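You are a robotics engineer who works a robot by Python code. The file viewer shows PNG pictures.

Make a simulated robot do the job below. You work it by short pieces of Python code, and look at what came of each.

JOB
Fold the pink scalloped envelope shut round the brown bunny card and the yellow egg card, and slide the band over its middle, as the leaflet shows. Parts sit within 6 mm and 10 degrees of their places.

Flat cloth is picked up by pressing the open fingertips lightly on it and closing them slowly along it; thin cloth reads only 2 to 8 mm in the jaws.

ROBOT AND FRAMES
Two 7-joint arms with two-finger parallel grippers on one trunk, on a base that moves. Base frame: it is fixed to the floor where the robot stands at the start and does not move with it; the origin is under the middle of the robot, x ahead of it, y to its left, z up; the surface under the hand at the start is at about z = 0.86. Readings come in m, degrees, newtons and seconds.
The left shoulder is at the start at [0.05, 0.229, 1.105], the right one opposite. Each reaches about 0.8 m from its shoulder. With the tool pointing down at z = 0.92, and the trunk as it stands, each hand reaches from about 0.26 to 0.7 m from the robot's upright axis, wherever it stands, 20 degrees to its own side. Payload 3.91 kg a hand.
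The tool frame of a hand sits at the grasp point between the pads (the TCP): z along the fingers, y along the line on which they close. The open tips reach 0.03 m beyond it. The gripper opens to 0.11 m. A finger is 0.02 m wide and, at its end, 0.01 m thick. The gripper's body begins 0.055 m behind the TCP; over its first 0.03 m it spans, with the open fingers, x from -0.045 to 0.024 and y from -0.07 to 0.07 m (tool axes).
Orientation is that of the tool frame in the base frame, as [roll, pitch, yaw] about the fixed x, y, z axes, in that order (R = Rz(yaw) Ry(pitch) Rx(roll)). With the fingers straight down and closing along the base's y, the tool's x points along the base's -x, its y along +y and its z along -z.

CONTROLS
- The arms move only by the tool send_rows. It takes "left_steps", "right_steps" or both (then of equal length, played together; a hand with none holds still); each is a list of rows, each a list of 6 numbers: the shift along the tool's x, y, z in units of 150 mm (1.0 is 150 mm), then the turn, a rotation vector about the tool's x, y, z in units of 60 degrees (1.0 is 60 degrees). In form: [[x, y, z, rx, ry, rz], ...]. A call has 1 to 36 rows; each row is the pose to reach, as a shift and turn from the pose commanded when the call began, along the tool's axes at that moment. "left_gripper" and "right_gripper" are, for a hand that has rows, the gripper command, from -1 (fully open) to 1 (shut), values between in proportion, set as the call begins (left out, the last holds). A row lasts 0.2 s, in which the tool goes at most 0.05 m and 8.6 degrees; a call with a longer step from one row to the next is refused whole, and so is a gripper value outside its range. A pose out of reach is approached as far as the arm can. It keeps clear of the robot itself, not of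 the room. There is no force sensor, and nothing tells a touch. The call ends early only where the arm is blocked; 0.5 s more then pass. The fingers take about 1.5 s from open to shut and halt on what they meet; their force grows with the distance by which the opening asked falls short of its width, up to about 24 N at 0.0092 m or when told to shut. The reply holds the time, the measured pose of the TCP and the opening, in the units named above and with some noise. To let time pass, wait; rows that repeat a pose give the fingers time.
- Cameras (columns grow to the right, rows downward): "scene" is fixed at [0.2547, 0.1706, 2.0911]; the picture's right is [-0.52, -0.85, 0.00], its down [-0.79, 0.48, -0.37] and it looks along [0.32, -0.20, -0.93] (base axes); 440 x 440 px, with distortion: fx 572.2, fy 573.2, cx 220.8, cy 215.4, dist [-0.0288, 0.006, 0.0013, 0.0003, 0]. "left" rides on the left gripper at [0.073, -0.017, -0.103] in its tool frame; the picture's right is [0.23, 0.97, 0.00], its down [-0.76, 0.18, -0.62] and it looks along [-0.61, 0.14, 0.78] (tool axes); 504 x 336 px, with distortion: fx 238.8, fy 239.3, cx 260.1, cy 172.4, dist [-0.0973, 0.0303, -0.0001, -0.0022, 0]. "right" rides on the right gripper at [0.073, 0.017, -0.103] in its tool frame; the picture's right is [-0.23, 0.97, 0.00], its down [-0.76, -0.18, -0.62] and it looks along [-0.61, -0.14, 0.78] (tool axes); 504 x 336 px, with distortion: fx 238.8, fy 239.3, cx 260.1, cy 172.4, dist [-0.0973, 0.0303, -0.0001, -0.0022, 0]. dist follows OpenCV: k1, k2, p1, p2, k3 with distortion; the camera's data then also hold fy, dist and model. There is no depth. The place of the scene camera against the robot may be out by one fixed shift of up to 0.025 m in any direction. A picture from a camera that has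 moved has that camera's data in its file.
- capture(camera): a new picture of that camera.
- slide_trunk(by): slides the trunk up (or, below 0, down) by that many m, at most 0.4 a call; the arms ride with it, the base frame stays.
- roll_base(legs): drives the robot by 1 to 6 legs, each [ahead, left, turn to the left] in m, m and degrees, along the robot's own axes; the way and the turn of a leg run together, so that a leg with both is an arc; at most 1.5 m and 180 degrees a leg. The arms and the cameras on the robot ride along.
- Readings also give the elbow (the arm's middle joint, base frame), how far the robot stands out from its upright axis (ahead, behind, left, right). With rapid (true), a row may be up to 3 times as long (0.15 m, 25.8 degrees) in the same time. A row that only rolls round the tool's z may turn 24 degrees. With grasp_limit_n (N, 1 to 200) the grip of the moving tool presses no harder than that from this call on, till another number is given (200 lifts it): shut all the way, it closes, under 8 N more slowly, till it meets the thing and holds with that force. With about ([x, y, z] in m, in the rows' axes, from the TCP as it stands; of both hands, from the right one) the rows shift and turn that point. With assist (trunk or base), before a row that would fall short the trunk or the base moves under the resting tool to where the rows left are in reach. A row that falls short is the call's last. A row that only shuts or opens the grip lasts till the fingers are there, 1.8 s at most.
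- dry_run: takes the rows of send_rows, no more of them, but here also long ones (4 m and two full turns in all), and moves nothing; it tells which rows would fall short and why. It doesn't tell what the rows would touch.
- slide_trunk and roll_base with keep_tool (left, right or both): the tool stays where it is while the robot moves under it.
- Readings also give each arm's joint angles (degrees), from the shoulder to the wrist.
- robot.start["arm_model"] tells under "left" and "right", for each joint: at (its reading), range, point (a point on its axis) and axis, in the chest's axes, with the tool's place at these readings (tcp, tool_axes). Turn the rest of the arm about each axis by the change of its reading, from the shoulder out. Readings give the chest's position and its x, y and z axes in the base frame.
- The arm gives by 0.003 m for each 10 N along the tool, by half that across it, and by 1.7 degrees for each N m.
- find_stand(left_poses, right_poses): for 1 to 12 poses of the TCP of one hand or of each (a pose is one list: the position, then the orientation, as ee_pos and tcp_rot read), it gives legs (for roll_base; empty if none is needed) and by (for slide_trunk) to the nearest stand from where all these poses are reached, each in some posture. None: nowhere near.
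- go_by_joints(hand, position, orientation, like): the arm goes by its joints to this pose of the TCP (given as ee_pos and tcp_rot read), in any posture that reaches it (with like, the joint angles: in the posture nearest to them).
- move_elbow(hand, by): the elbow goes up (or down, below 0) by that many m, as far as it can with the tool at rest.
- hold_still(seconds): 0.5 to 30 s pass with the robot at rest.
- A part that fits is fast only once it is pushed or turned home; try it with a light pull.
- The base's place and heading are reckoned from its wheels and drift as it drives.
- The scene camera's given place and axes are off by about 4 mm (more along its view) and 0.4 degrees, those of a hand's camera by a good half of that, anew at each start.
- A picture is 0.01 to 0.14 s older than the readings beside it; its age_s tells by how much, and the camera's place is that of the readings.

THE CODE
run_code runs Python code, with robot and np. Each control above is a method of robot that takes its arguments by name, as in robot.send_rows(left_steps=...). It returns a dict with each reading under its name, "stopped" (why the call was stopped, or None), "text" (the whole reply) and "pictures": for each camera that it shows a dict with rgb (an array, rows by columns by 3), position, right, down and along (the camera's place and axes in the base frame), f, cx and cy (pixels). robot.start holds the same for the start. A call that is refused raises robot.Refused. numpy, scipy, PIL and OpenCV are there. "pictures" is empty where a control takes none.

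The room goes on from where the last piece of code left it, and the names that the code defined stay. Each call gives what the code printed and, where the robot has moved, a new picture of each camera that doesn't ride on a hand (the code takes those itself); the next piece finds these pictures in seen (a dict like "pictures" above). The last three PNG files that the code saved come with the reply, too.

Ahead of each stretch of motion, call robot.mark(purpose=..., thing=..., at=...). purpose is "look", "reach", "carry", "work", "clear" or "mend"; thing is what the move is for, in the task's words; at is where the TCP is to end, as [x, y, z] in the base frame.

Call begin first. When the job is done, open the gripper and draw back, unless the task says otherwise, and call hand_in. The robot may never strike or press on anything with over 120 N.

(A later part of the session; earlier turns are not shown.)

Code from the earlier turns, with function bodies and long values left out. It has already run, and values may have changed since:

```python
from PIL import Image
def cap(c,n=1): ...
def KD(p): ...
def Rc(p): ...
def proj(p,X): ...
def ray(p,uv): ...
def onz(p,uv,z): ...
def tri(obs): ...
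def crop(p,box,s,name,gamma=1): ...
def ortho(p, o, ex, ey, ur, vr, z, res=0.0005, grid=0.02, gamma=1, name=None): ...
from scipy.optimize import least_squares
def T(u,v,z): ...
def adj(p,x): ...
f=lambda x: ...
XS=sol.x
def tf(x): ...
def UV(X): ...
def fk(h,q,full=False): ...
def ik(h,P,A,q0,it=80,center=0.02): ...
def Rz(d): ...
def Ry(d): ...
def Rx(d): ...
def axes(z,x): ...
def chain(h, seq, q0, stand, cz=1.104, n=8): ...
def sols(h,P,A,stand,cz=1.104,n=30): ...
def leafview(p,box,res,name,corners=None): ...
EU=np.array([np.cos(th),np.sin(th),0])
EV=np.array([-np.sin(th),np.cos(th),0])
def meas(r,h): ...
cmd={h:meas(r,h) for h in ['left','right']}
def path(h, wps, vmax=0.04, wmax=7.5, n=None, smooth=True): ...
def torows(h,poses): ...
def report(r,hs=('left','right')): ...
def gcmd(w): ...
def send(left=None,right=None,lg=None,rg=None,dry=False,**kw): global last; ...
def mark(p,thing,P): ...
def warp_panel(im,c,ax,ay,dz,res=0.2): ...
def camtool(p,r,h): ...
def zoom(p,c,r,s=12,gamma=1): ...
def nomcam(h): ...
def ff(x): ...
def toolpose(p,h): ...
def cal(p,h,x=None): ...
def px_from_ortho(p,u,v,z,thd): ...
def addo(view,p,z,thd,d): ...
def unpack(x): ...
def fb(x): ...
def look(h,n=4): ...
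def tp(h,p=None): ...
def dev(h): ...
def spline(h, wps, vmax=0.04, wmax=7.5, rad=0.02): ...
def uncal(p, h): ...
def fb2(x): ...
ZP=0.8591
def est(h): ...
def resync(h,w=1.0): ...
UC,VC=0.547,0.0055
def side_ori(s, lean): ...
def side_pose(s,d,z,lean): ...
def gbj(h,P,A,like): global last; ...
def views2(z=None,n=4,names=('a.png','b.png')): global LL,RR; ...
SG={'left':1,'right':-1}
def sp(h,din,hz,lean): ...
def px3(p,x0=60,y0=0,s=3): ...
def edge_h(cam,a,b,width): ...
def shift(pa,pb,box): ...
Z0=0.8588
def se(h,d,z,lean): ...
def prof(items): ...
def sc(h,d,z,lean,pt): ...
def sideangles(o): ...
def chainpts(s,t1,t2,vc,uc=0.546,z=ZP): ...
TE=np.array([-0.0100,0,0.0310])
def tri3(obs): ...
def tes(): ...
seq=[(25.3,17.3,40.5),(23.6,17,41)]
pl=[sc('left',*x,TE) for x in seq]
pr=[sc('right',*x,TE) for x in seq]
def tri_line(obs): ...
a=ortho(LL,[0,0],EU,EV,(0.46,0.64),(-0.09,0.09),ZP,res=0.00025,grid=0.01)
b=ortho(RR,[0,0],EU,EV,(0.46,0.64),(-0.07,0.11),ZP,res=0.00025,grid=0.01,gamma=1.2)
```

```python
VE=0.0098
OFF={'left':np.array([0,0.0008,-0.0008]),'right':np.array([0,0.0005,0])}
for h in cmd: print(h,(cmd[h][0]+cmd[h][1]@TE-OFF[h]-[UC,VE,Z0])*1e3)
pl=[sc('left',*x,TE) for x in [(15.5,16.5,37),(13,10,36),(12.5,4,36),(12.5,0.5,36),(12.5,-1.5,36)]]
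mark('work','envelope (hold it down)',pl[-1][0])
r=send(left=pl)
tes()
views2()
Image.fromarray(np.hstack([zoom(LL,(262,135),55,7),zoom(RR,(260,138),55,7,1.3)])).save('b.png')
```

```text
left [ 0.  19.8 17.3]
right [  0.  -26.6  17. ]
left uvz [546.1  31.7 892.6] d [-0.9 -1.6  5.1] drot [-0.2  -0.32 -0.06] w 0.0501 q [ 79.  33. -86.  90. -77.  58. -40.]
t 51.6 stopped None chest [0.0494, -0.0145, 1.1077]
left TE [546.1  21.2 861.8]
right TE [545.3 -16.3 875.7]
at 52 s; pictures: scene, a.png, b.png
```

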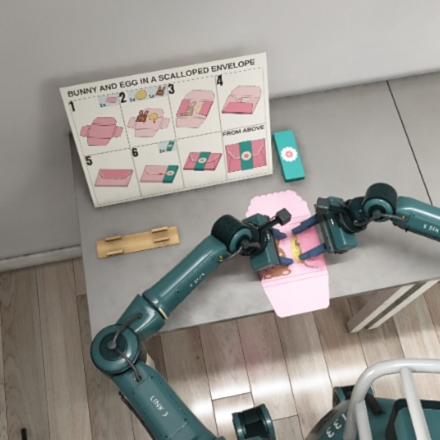

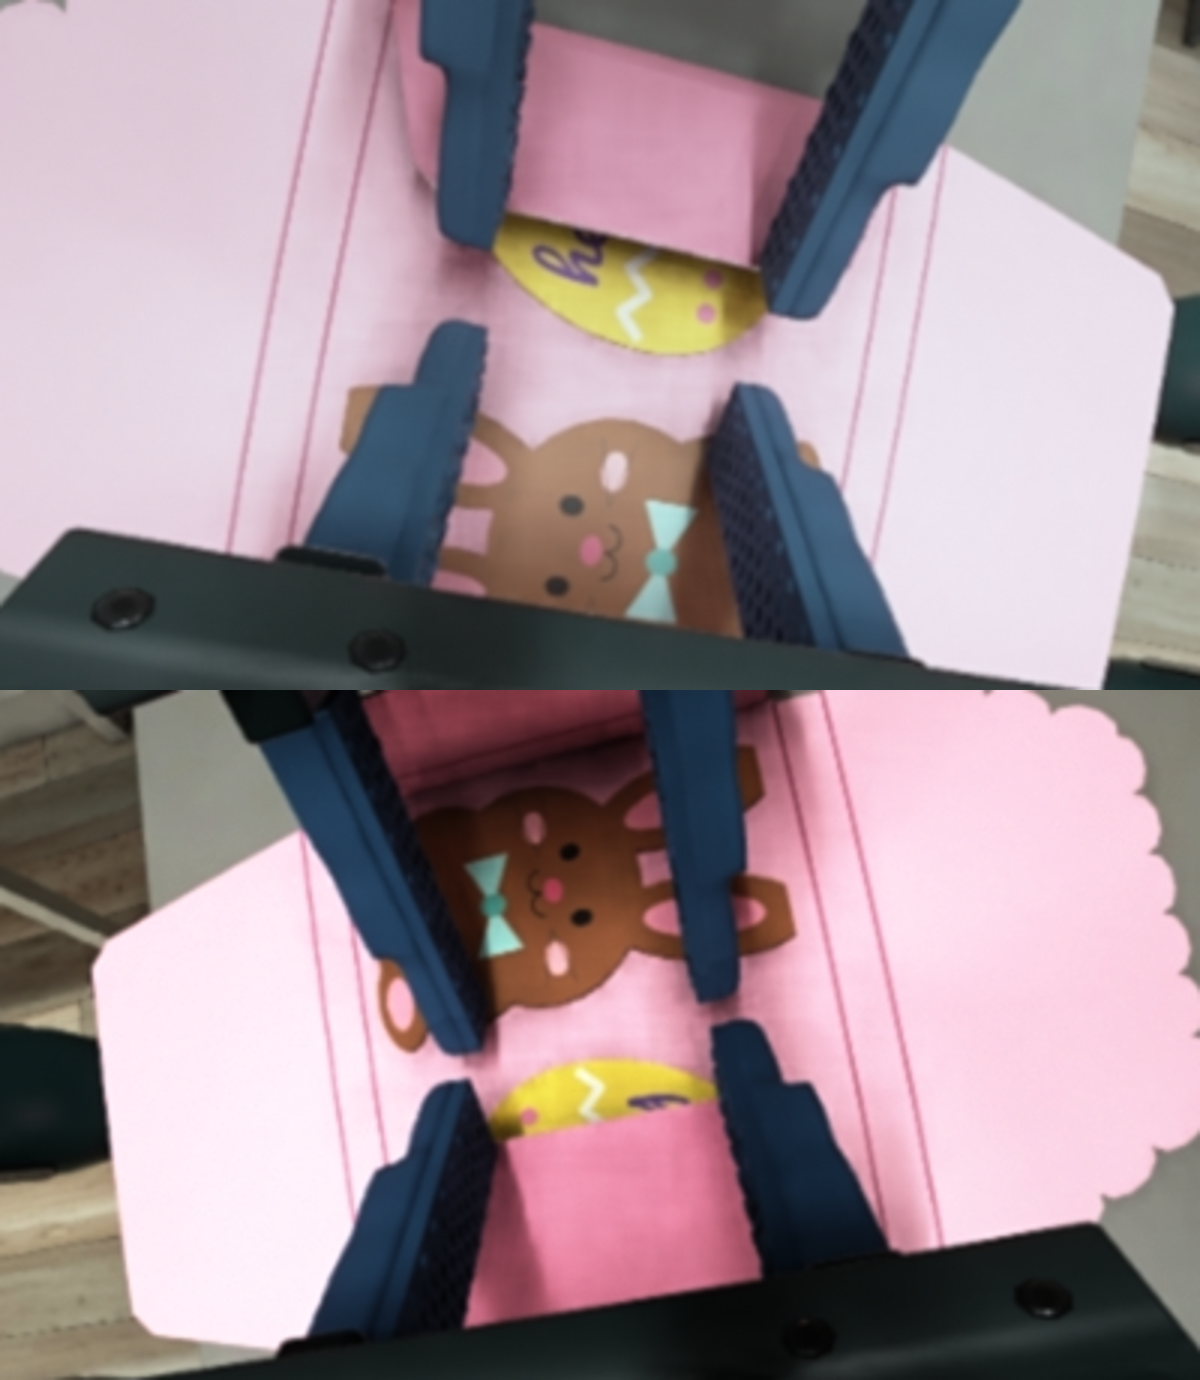

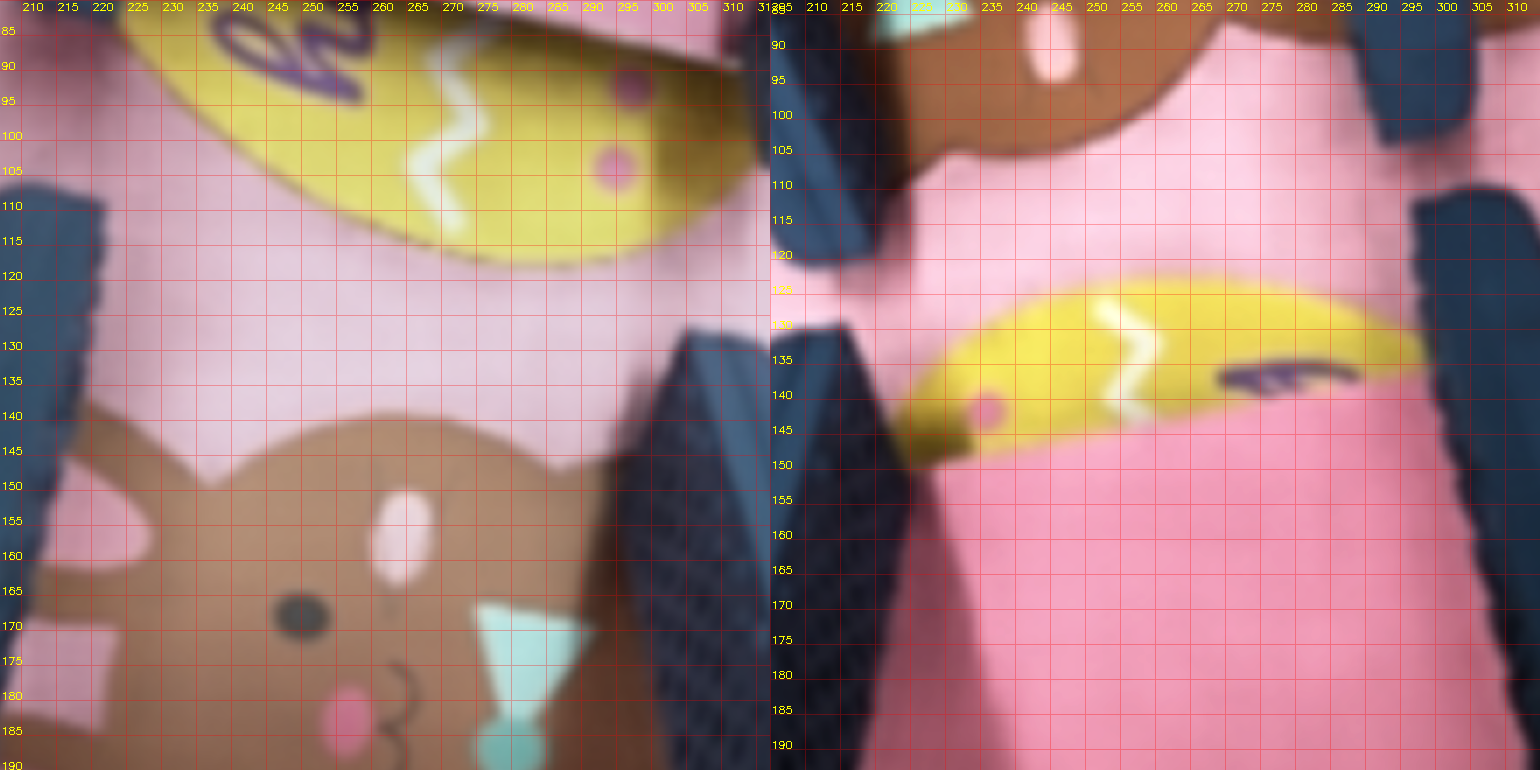

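```python
pr=[sc('right',*x,TE) for x in [(24,17,41),(21.6,17,41)]]
mark('work','right side flap',pr[-1][0])
r=send(right=pr)
tes()
views2()
Image.fromarray(np.hstack([zoom(LL,(272,75),55,7),zoom(RR,(260,148),55,7,1.3)])).save('b.png')
```

```text
right uvz [547.1 -24.  905.5] d [ 0.1  0.1 -0.3] drot [0.  0.  0.2] w 0.0496 q [ 80.  35. -87.  91. -71.  55. -43.]
t 52.4 stopped None chest [0.0494, -0.0145, 1.1075]
left TE [546.1  21.2 861.7]
right TE [546.2  -9.5 875.4]
at 52 s; pictures: scene, a.png, b.png
```

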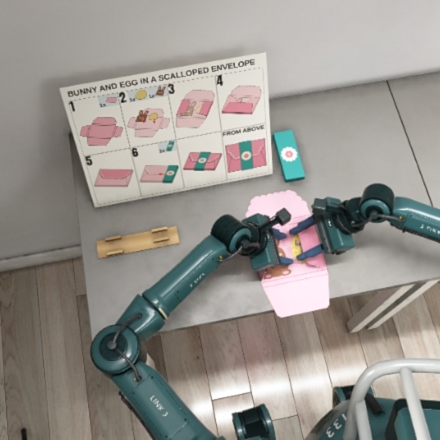

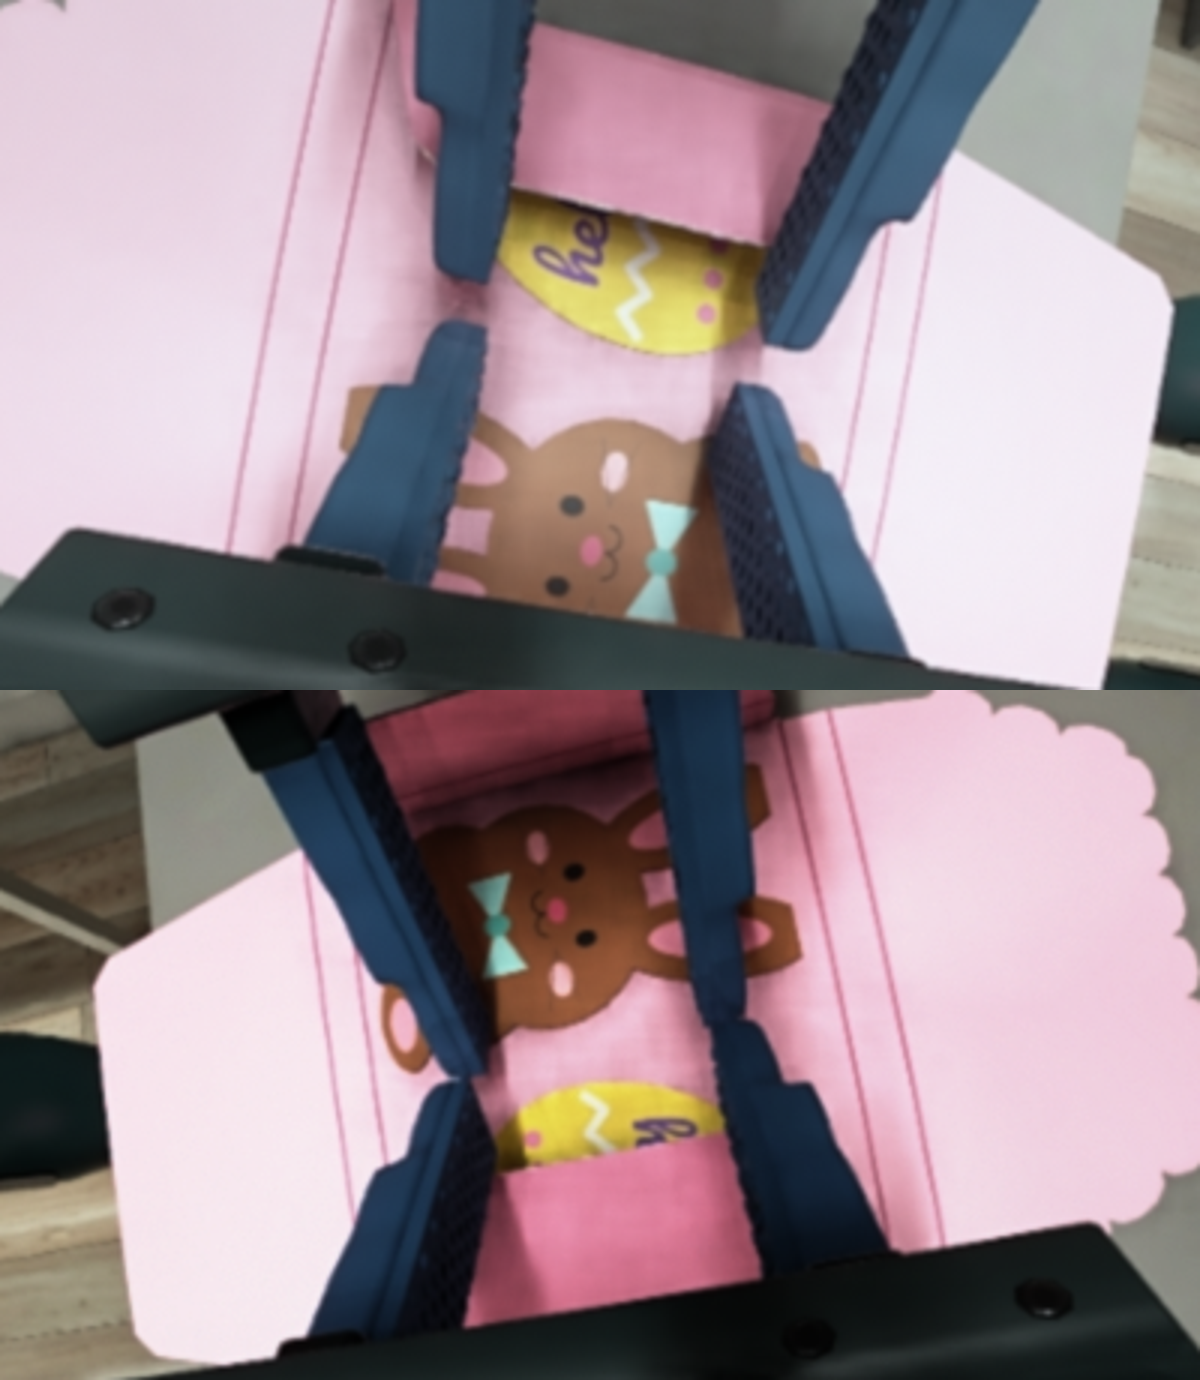

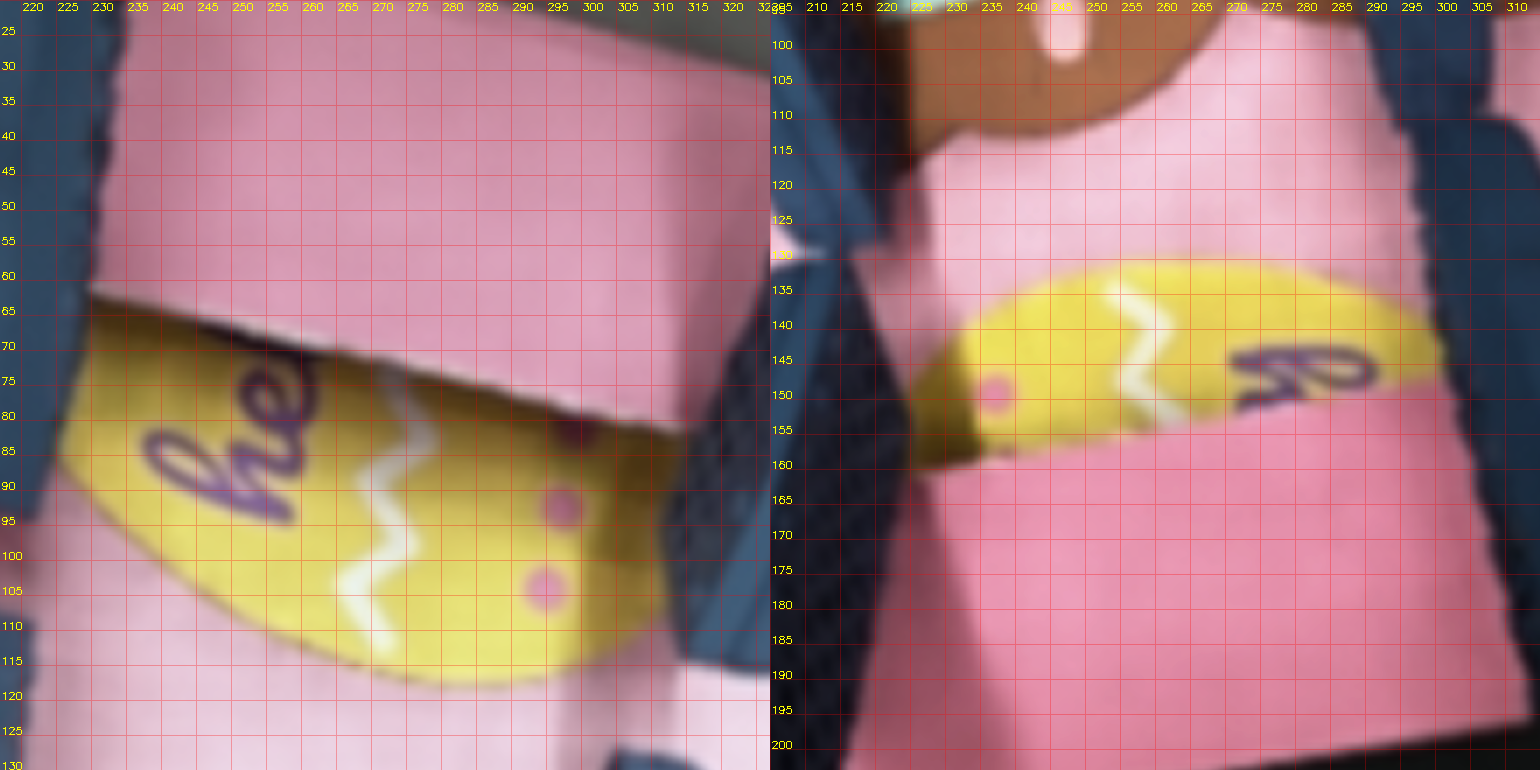

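```python
print('Rtip',tri_line([(RR,(260,154.2)),(LL,(270,71.5))]))
def on_tool_plane(cam,h,uv,x):
    P,A=tp(h); d=A.T@UV(ray(cam,uv)[0]); c=A.T@(UV(cam['position'])-P); t=(x-c[0])/d[0]; return ((c+t*d)*1e3).round(1)
for x in (-0.0096,-0.0105): print(on_tool_plane(RR,'right',(260,154.2),x),on_tool_plane(LL,'right',(270,71.5),x), 'TEcorner',on_tool_plane(RR,'right',(224.3,154.5),x),on_tool_plane(LL,'right',(311.5,95.5),x))
a=ortho(LL,[0,0],EU,EV,(0.46,0.64),(-0.09,0.09),ZP,res=0.00025,grid=0.01); b=ortho(RR,[0,0],EU,EV,(0.46,0.64),(-0.07,0.11),ZP,res=0.00025,grid=0.01,gamma=1.2)
Image.fromarray(np.hstack([a,b])).save('b.png')
```

```text
Rtip [-16.3 889.2]
[-9.6 -1.5 21.5] [-9.6  2.6 17.9] TEcorner [ -9.6 -26.4  29.5] [ -9.6 -25.3  26.6]
[-10.5  -1.8  22.8] [-10.5   2.5  18.4] TEcorner [-10.5 -26.9  30.9] [-10.5 -25.6  27.1]
at 52 s; pictures: b.png
```

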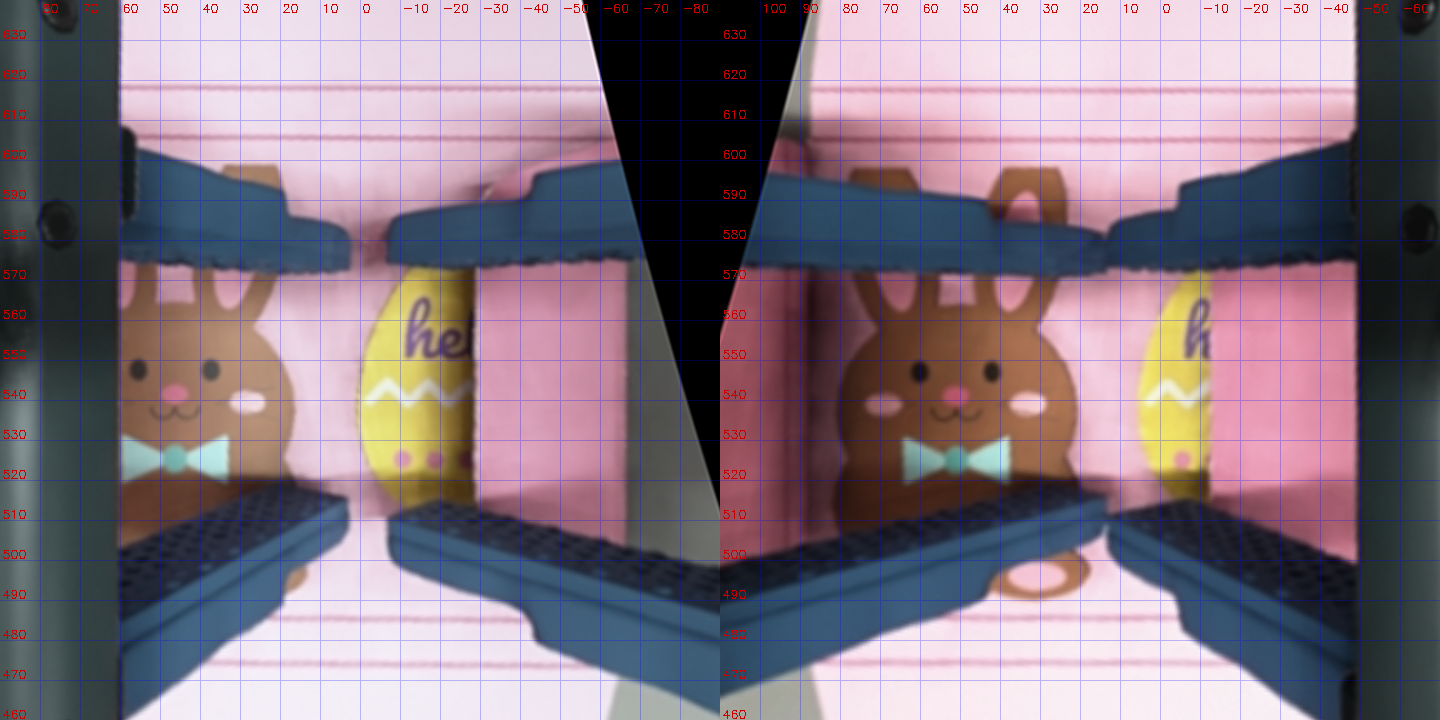

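```python
CT=np.array([-0.0105,0,0.022])
Cr=cmd['right'][0]+cmd['right'][1]@CT
def st(h,C0,d0,z0,d,z,lean,pt=CT):
    A=side_ori(SG[h],lean); return C0+np.array([0,SG[h]*(d-d0),z-z0])/1e3-A@pt,A
seq=[(29,23.2,39),(31,22.6,37.5),(33.5,21.5,36),(36,19.5,35),(38,16,34),(39,12.5,33)]
pr=[st('right',Cr,27.5,23.4,*x) for x in seq]
mark('work','right side flap',pr[-1][0])
r=send(right=pr)
tes()
views2()
SS=adj(cap('scene',4),XS); crop(SS,(210,170,390,330),6,'b.png')
```

```text
right uvz [547.  -32.3 894.8] d [ 0.  -0.1 -0.7] drot [ 0.1  -0.17 -0.11] w 0.0498 q [ 84.  33. -90.  91. -76.  59. -38.]
t 54.0 stopped None chest [0.0496, -0.0144, 1.1075]
left TE [545.5  21.8 861.2]
right TE [545.7 -24.3 864.1]
at 54 s; pictures: scene, a.png, b.png
```

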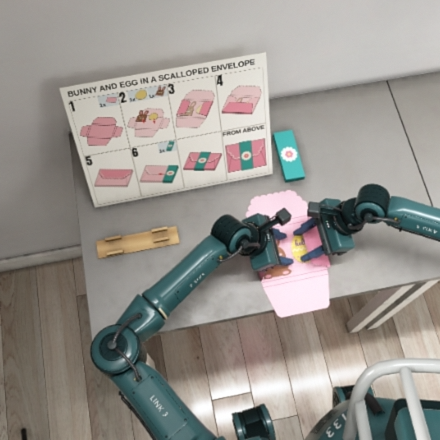

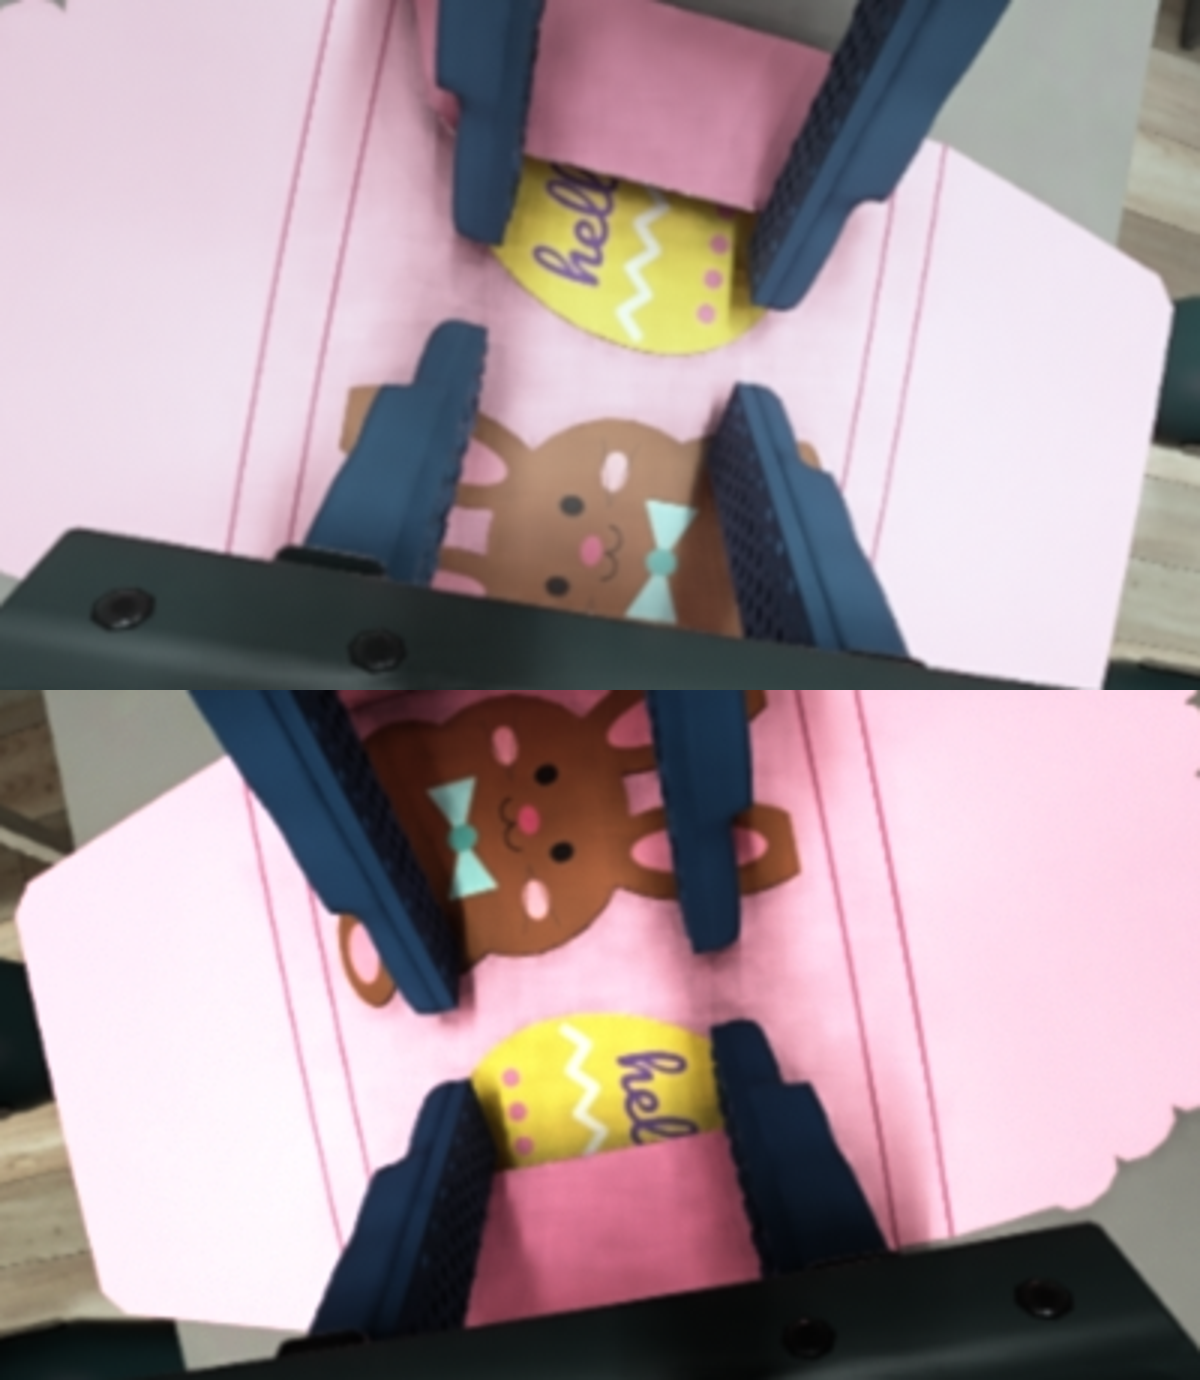

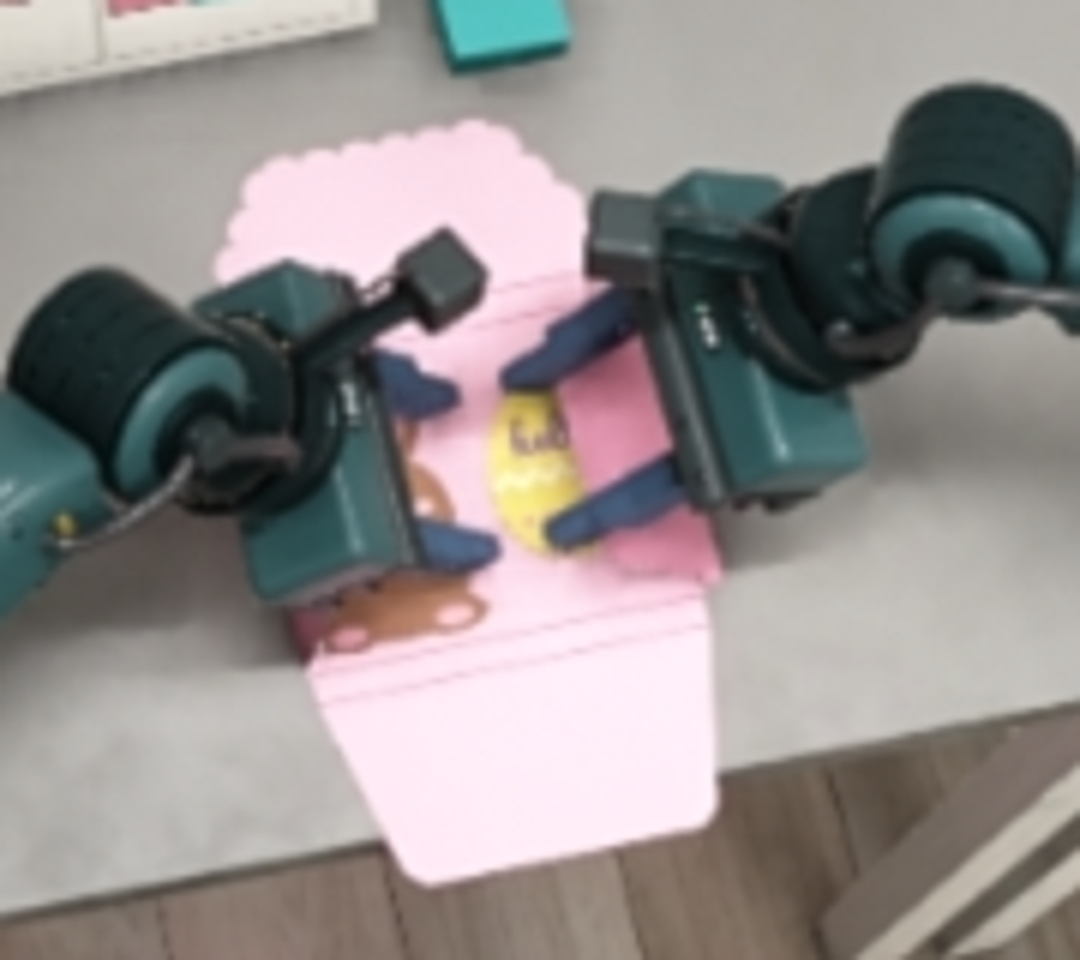

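```python
def ray2(cam,uv):
    d=UV(ray(cam,uv)[0]); c=UV(cam['position']); return c[1:]*1e3,d[1:]/np.linalg.norm(d[1:])
def rd(cam,uv,pt):
    c,d=ray2(cam,uv); return (pt-c)@np.array([-d[1],d[0]])
def solve_side(cam,s,vh,zh,uv_crease,uv_tip,x0=(70,100)):
    def pts_(x):
        b=np.array([vh,zh])+10.2*np.array([s*np.cos(np.radians(x[0])),np.sin(np.radians(x[0]))]); c=b+42.5*np.array([s*np.cos(np.radians(x[0]+x[1])),np.sin(np.radians(x[0]+x[1]))]); return b,c
    q=least_squares(lambda x:[abs(rd(cam,uv_crease,pts_(x)[0]))*0+rd(cam,uv_crease,pts_(x)[0]+[s*0.4,0.4]),rd(cam,uv_tip,pts_(x)[1])],x0)
    return q.x.round(1),[p.round(1) for p in pts_(q.x)]
a=ortho(LL,[0,0],EU,EV,(0.46,0.64),(-0.09,0.09),ZP,res=0.00025,grid=0.01); b=ortho(RR,[0,0],EU,EV,(0.46,0.64),(-0.07,0.11),ZP,res=0.00025,grid=0.01,gamma=1.2)
Image.fromarray(np.hstack([a,b])).save('b.png')
print(tri_line([(RR,px3((620,461))),(LL,px3((640,182)))]))
print(on_tool_plane(RR,'right',px3((620,461)),-0.0096))
for vh in (-64.3,-65.3): print(solve_side(LL,-1,vh,859.1,px3((720,23)),px3((640,182))))
print(UV(LL['position']))
```

```text
[-29.4 872.5]
[-9.6  2.6 21. ]
(array([ 56.8, 112.7]), [array([-69.9, 867.6]), array([-28.1, 875.3])])
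(array([ 67.1, 102. ]), [array([-69.3, 868.5]), array([-27.5, 876.6])])
[0.56212812 0.03572832 1.01625587]
at 54 s; pictures: b.png
```

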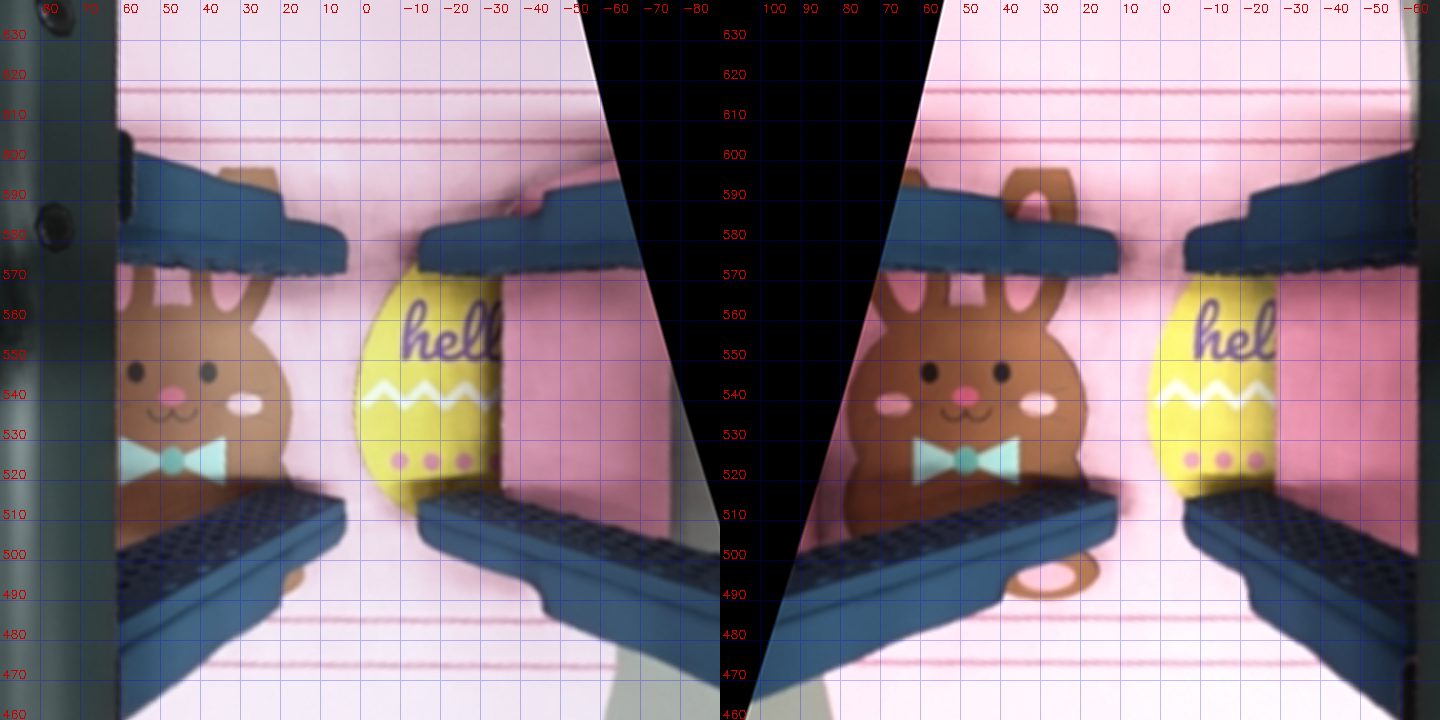

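```python
pr=[sc('right',*x,TE) for x in [(30,5,33.5),(26,5,34.5),(22.5,5,35)]]
mark('clear','right side flap',pr[-1][0])
r=send(right=pr)
tes()
views2()
a=ortho(LL,[0,0],EU,EV,(0.46,0.64),(-0.09,0.09),ZP,res=0.00025,grid=0.01); b=ortho(RR,[0,0],EU,EV,(0.46,0.64),(-0.07,0.11),ZP,res=0.00025,grid=0.01,gamma=1.2)
Image.fromarray(np.hstack([a,b])).save('b.png')
```

```text
right uvz [547.  -23.1 893.4] d [-0.  -1.3 -1.5] drot [ 0.2  -0.16 -0.22] w 0.0499 q [ 82.  33. -90.  90. -75.  57. -39.]
t 54.9 stopped None chest [0.0494, -0.0146, 1.1075]
left TE [545.5  21.7 861.2]
right TE [546.5 -12.6 862.8]
at 55 s; pictures: scene, a.png, b.png
```

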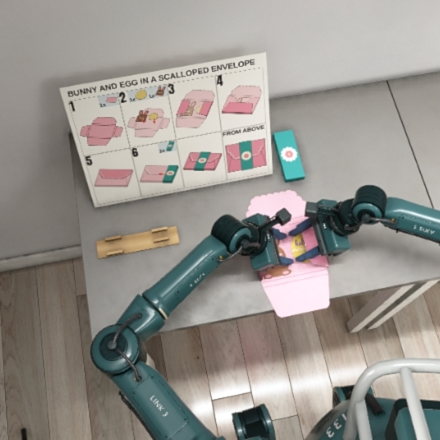

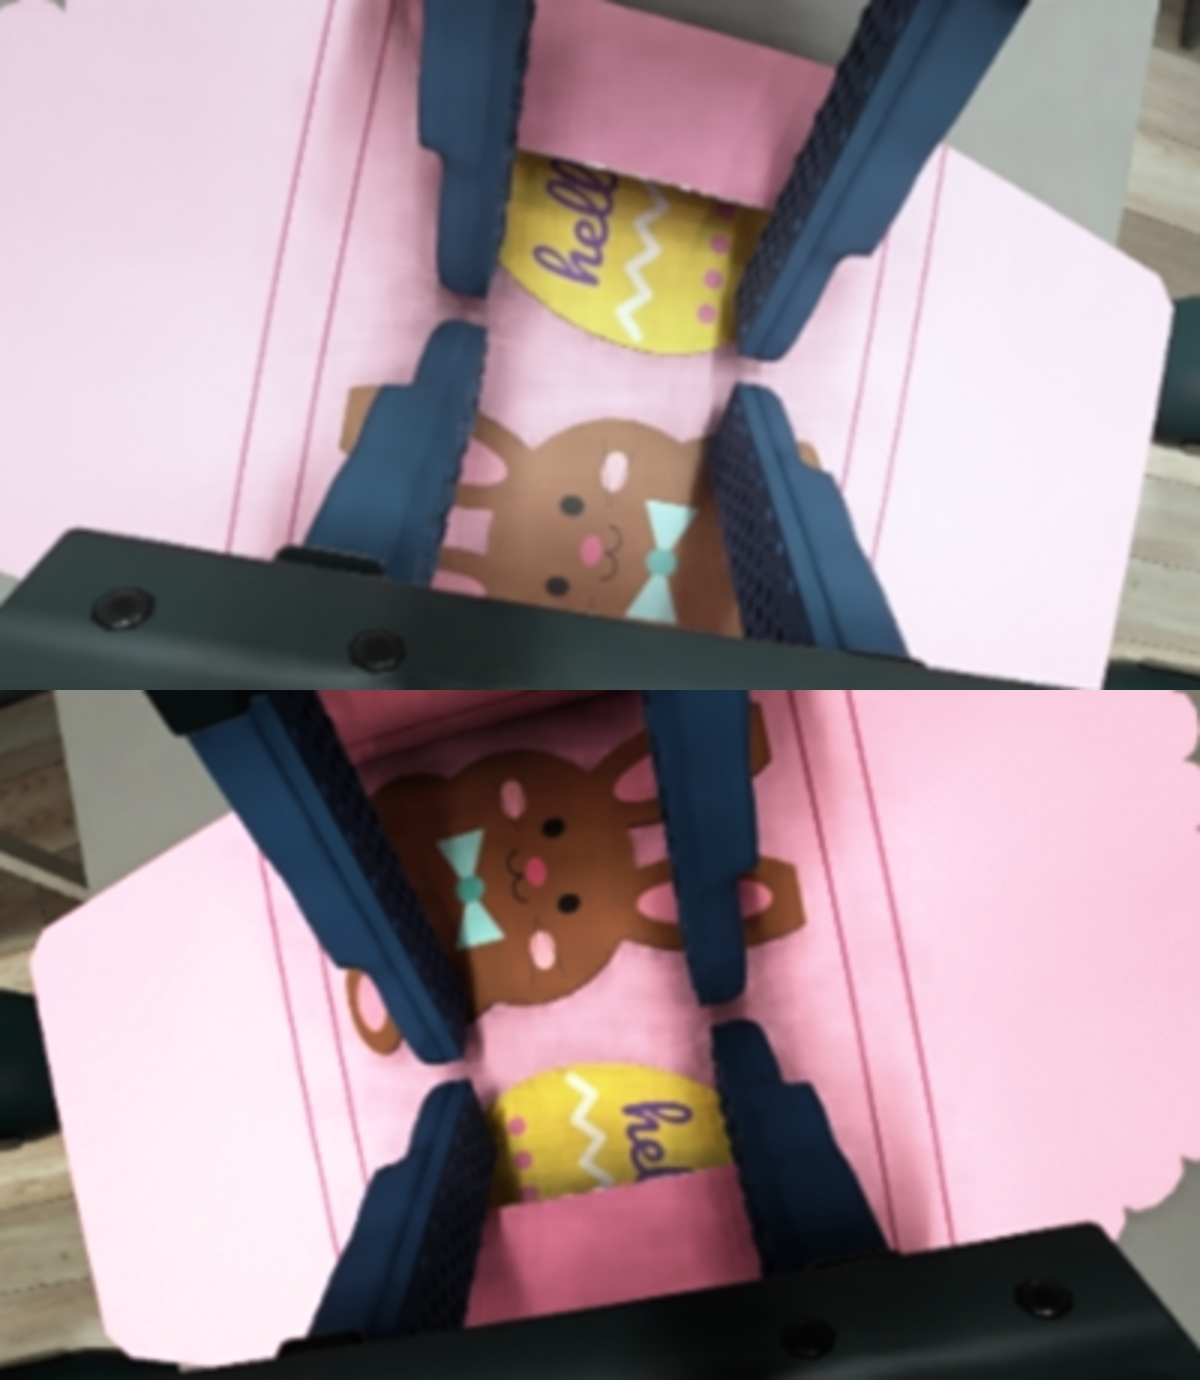

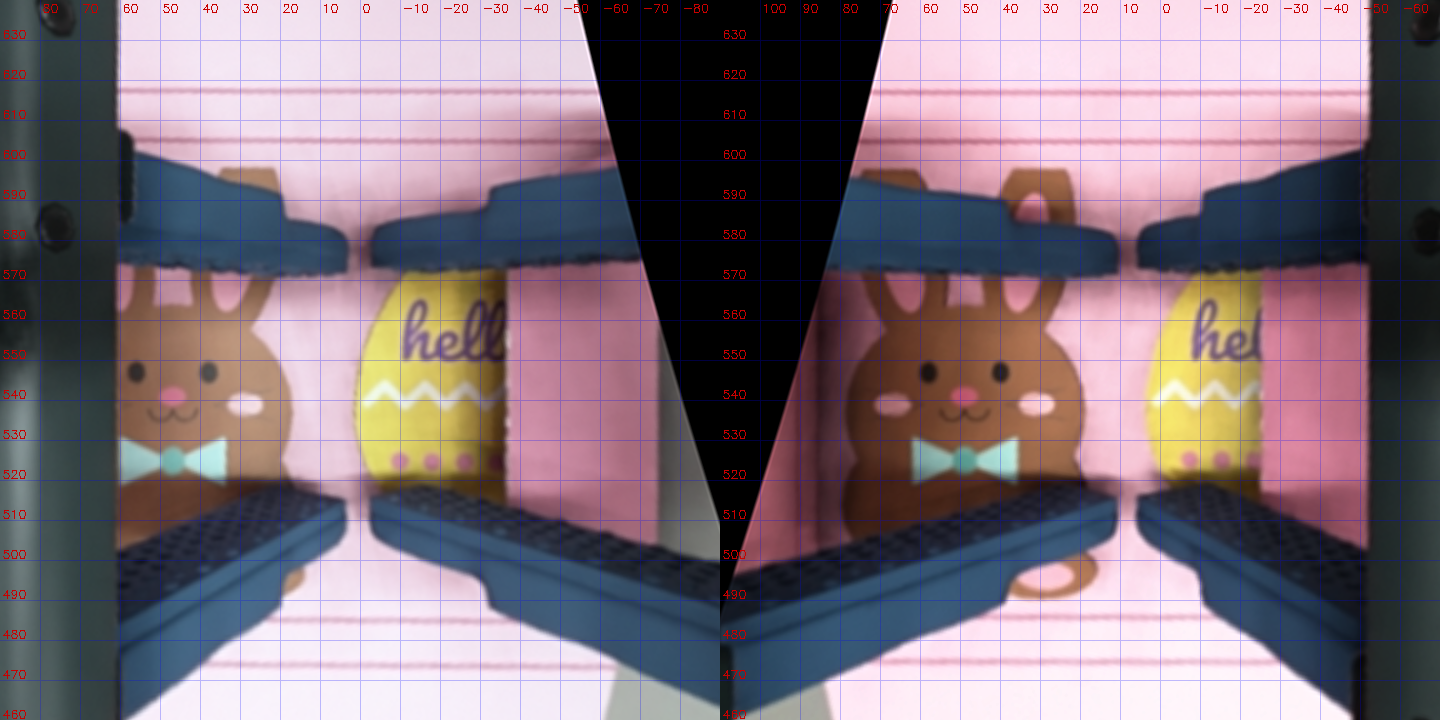

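```python
print(tri_line([(RR,px3((620,496))),(LL,px3((640,178)))]))
print(on_tool_plane(RR,'right',px3((620,496)),-0.0096))
for vh in (-64.0,-64.5,-65): print(solve_side(LL,-1,vh,859.1,px3((720,34)),px3((640,178))))
SS=adj(cap('scene',6),XS); crop(SS,(255,200,345,290),12,'b.png')
```

```text
[-25.  884.1]
[-9.6  2.3  8.8]
(array([75.1, 87.4]), [array([-66.6, 869. ]), array([-26.1, 881.7])])
(array([78.6, 83.9]), [array([-66.5, 869.1]), array([-26. , 881.9])])
(array([81.8, 80.6]), [array([-66.5, 869.2]), array([-25.9, 882. ])])
at 55 s; pictures: b.png
```

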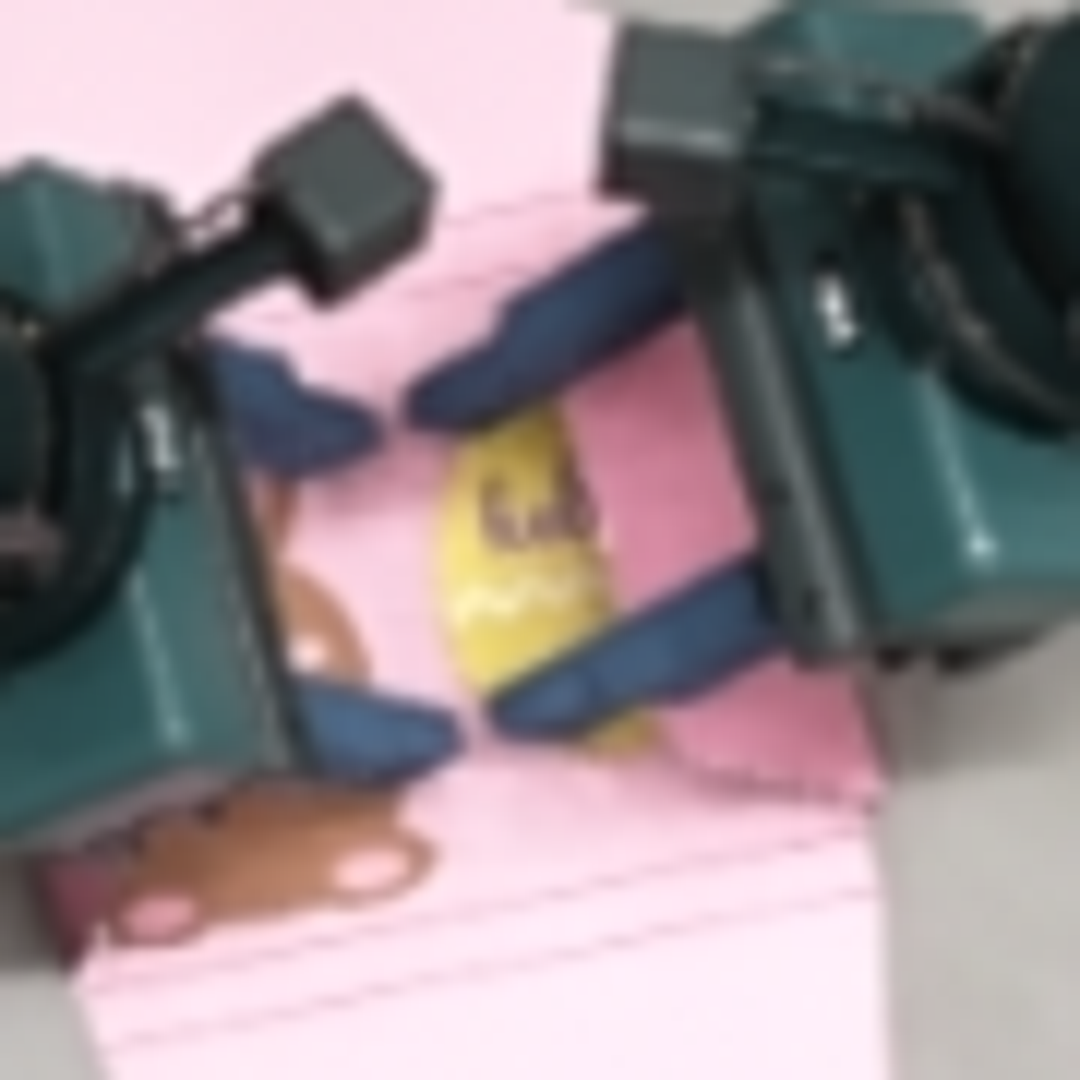

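```python
pl=[sc('left',*x,TE) for x in [(12.5,4,36),(17,14,37),(27,30,38),(38,42,38)]]
pr=[sc('right',*x,TE) for x in [(21,5,35),(18,4.5,35),(16.5,2,35),(16.5,-1.5,35)]]
mark('reach','left side flap',pl[-1][0])
r=send(left=pl,right=pr)
tes()
views2()
SS=adj(cap('scene',6),XS); crop(SS,(245,200,345,290),12,'b.png')
```

```text
left uvz [545.2  60.6 931.5] d [-1.8  0.8  0.9] drot [ 0.1  -0.47 -0.13] w 0.0501 q [ 81.  38. -83.  93. -73.  62. -42.]
right uvz [546.6 -17.  891. ] d [-0.4 -1.2  2.6] drot [ 0.4   0.16 -0.08] w 0.0498 q [ 82.  32. -90.  90. -75.  57. -39.]
t 56.3 stopped None chest [0.0493, -0.0147, 1.1076]
left TE [546.2  47.8 902. ]
right TE [545.8  -6.  860.6]
at 58 s; pictures: scene, a.png, b.png
```

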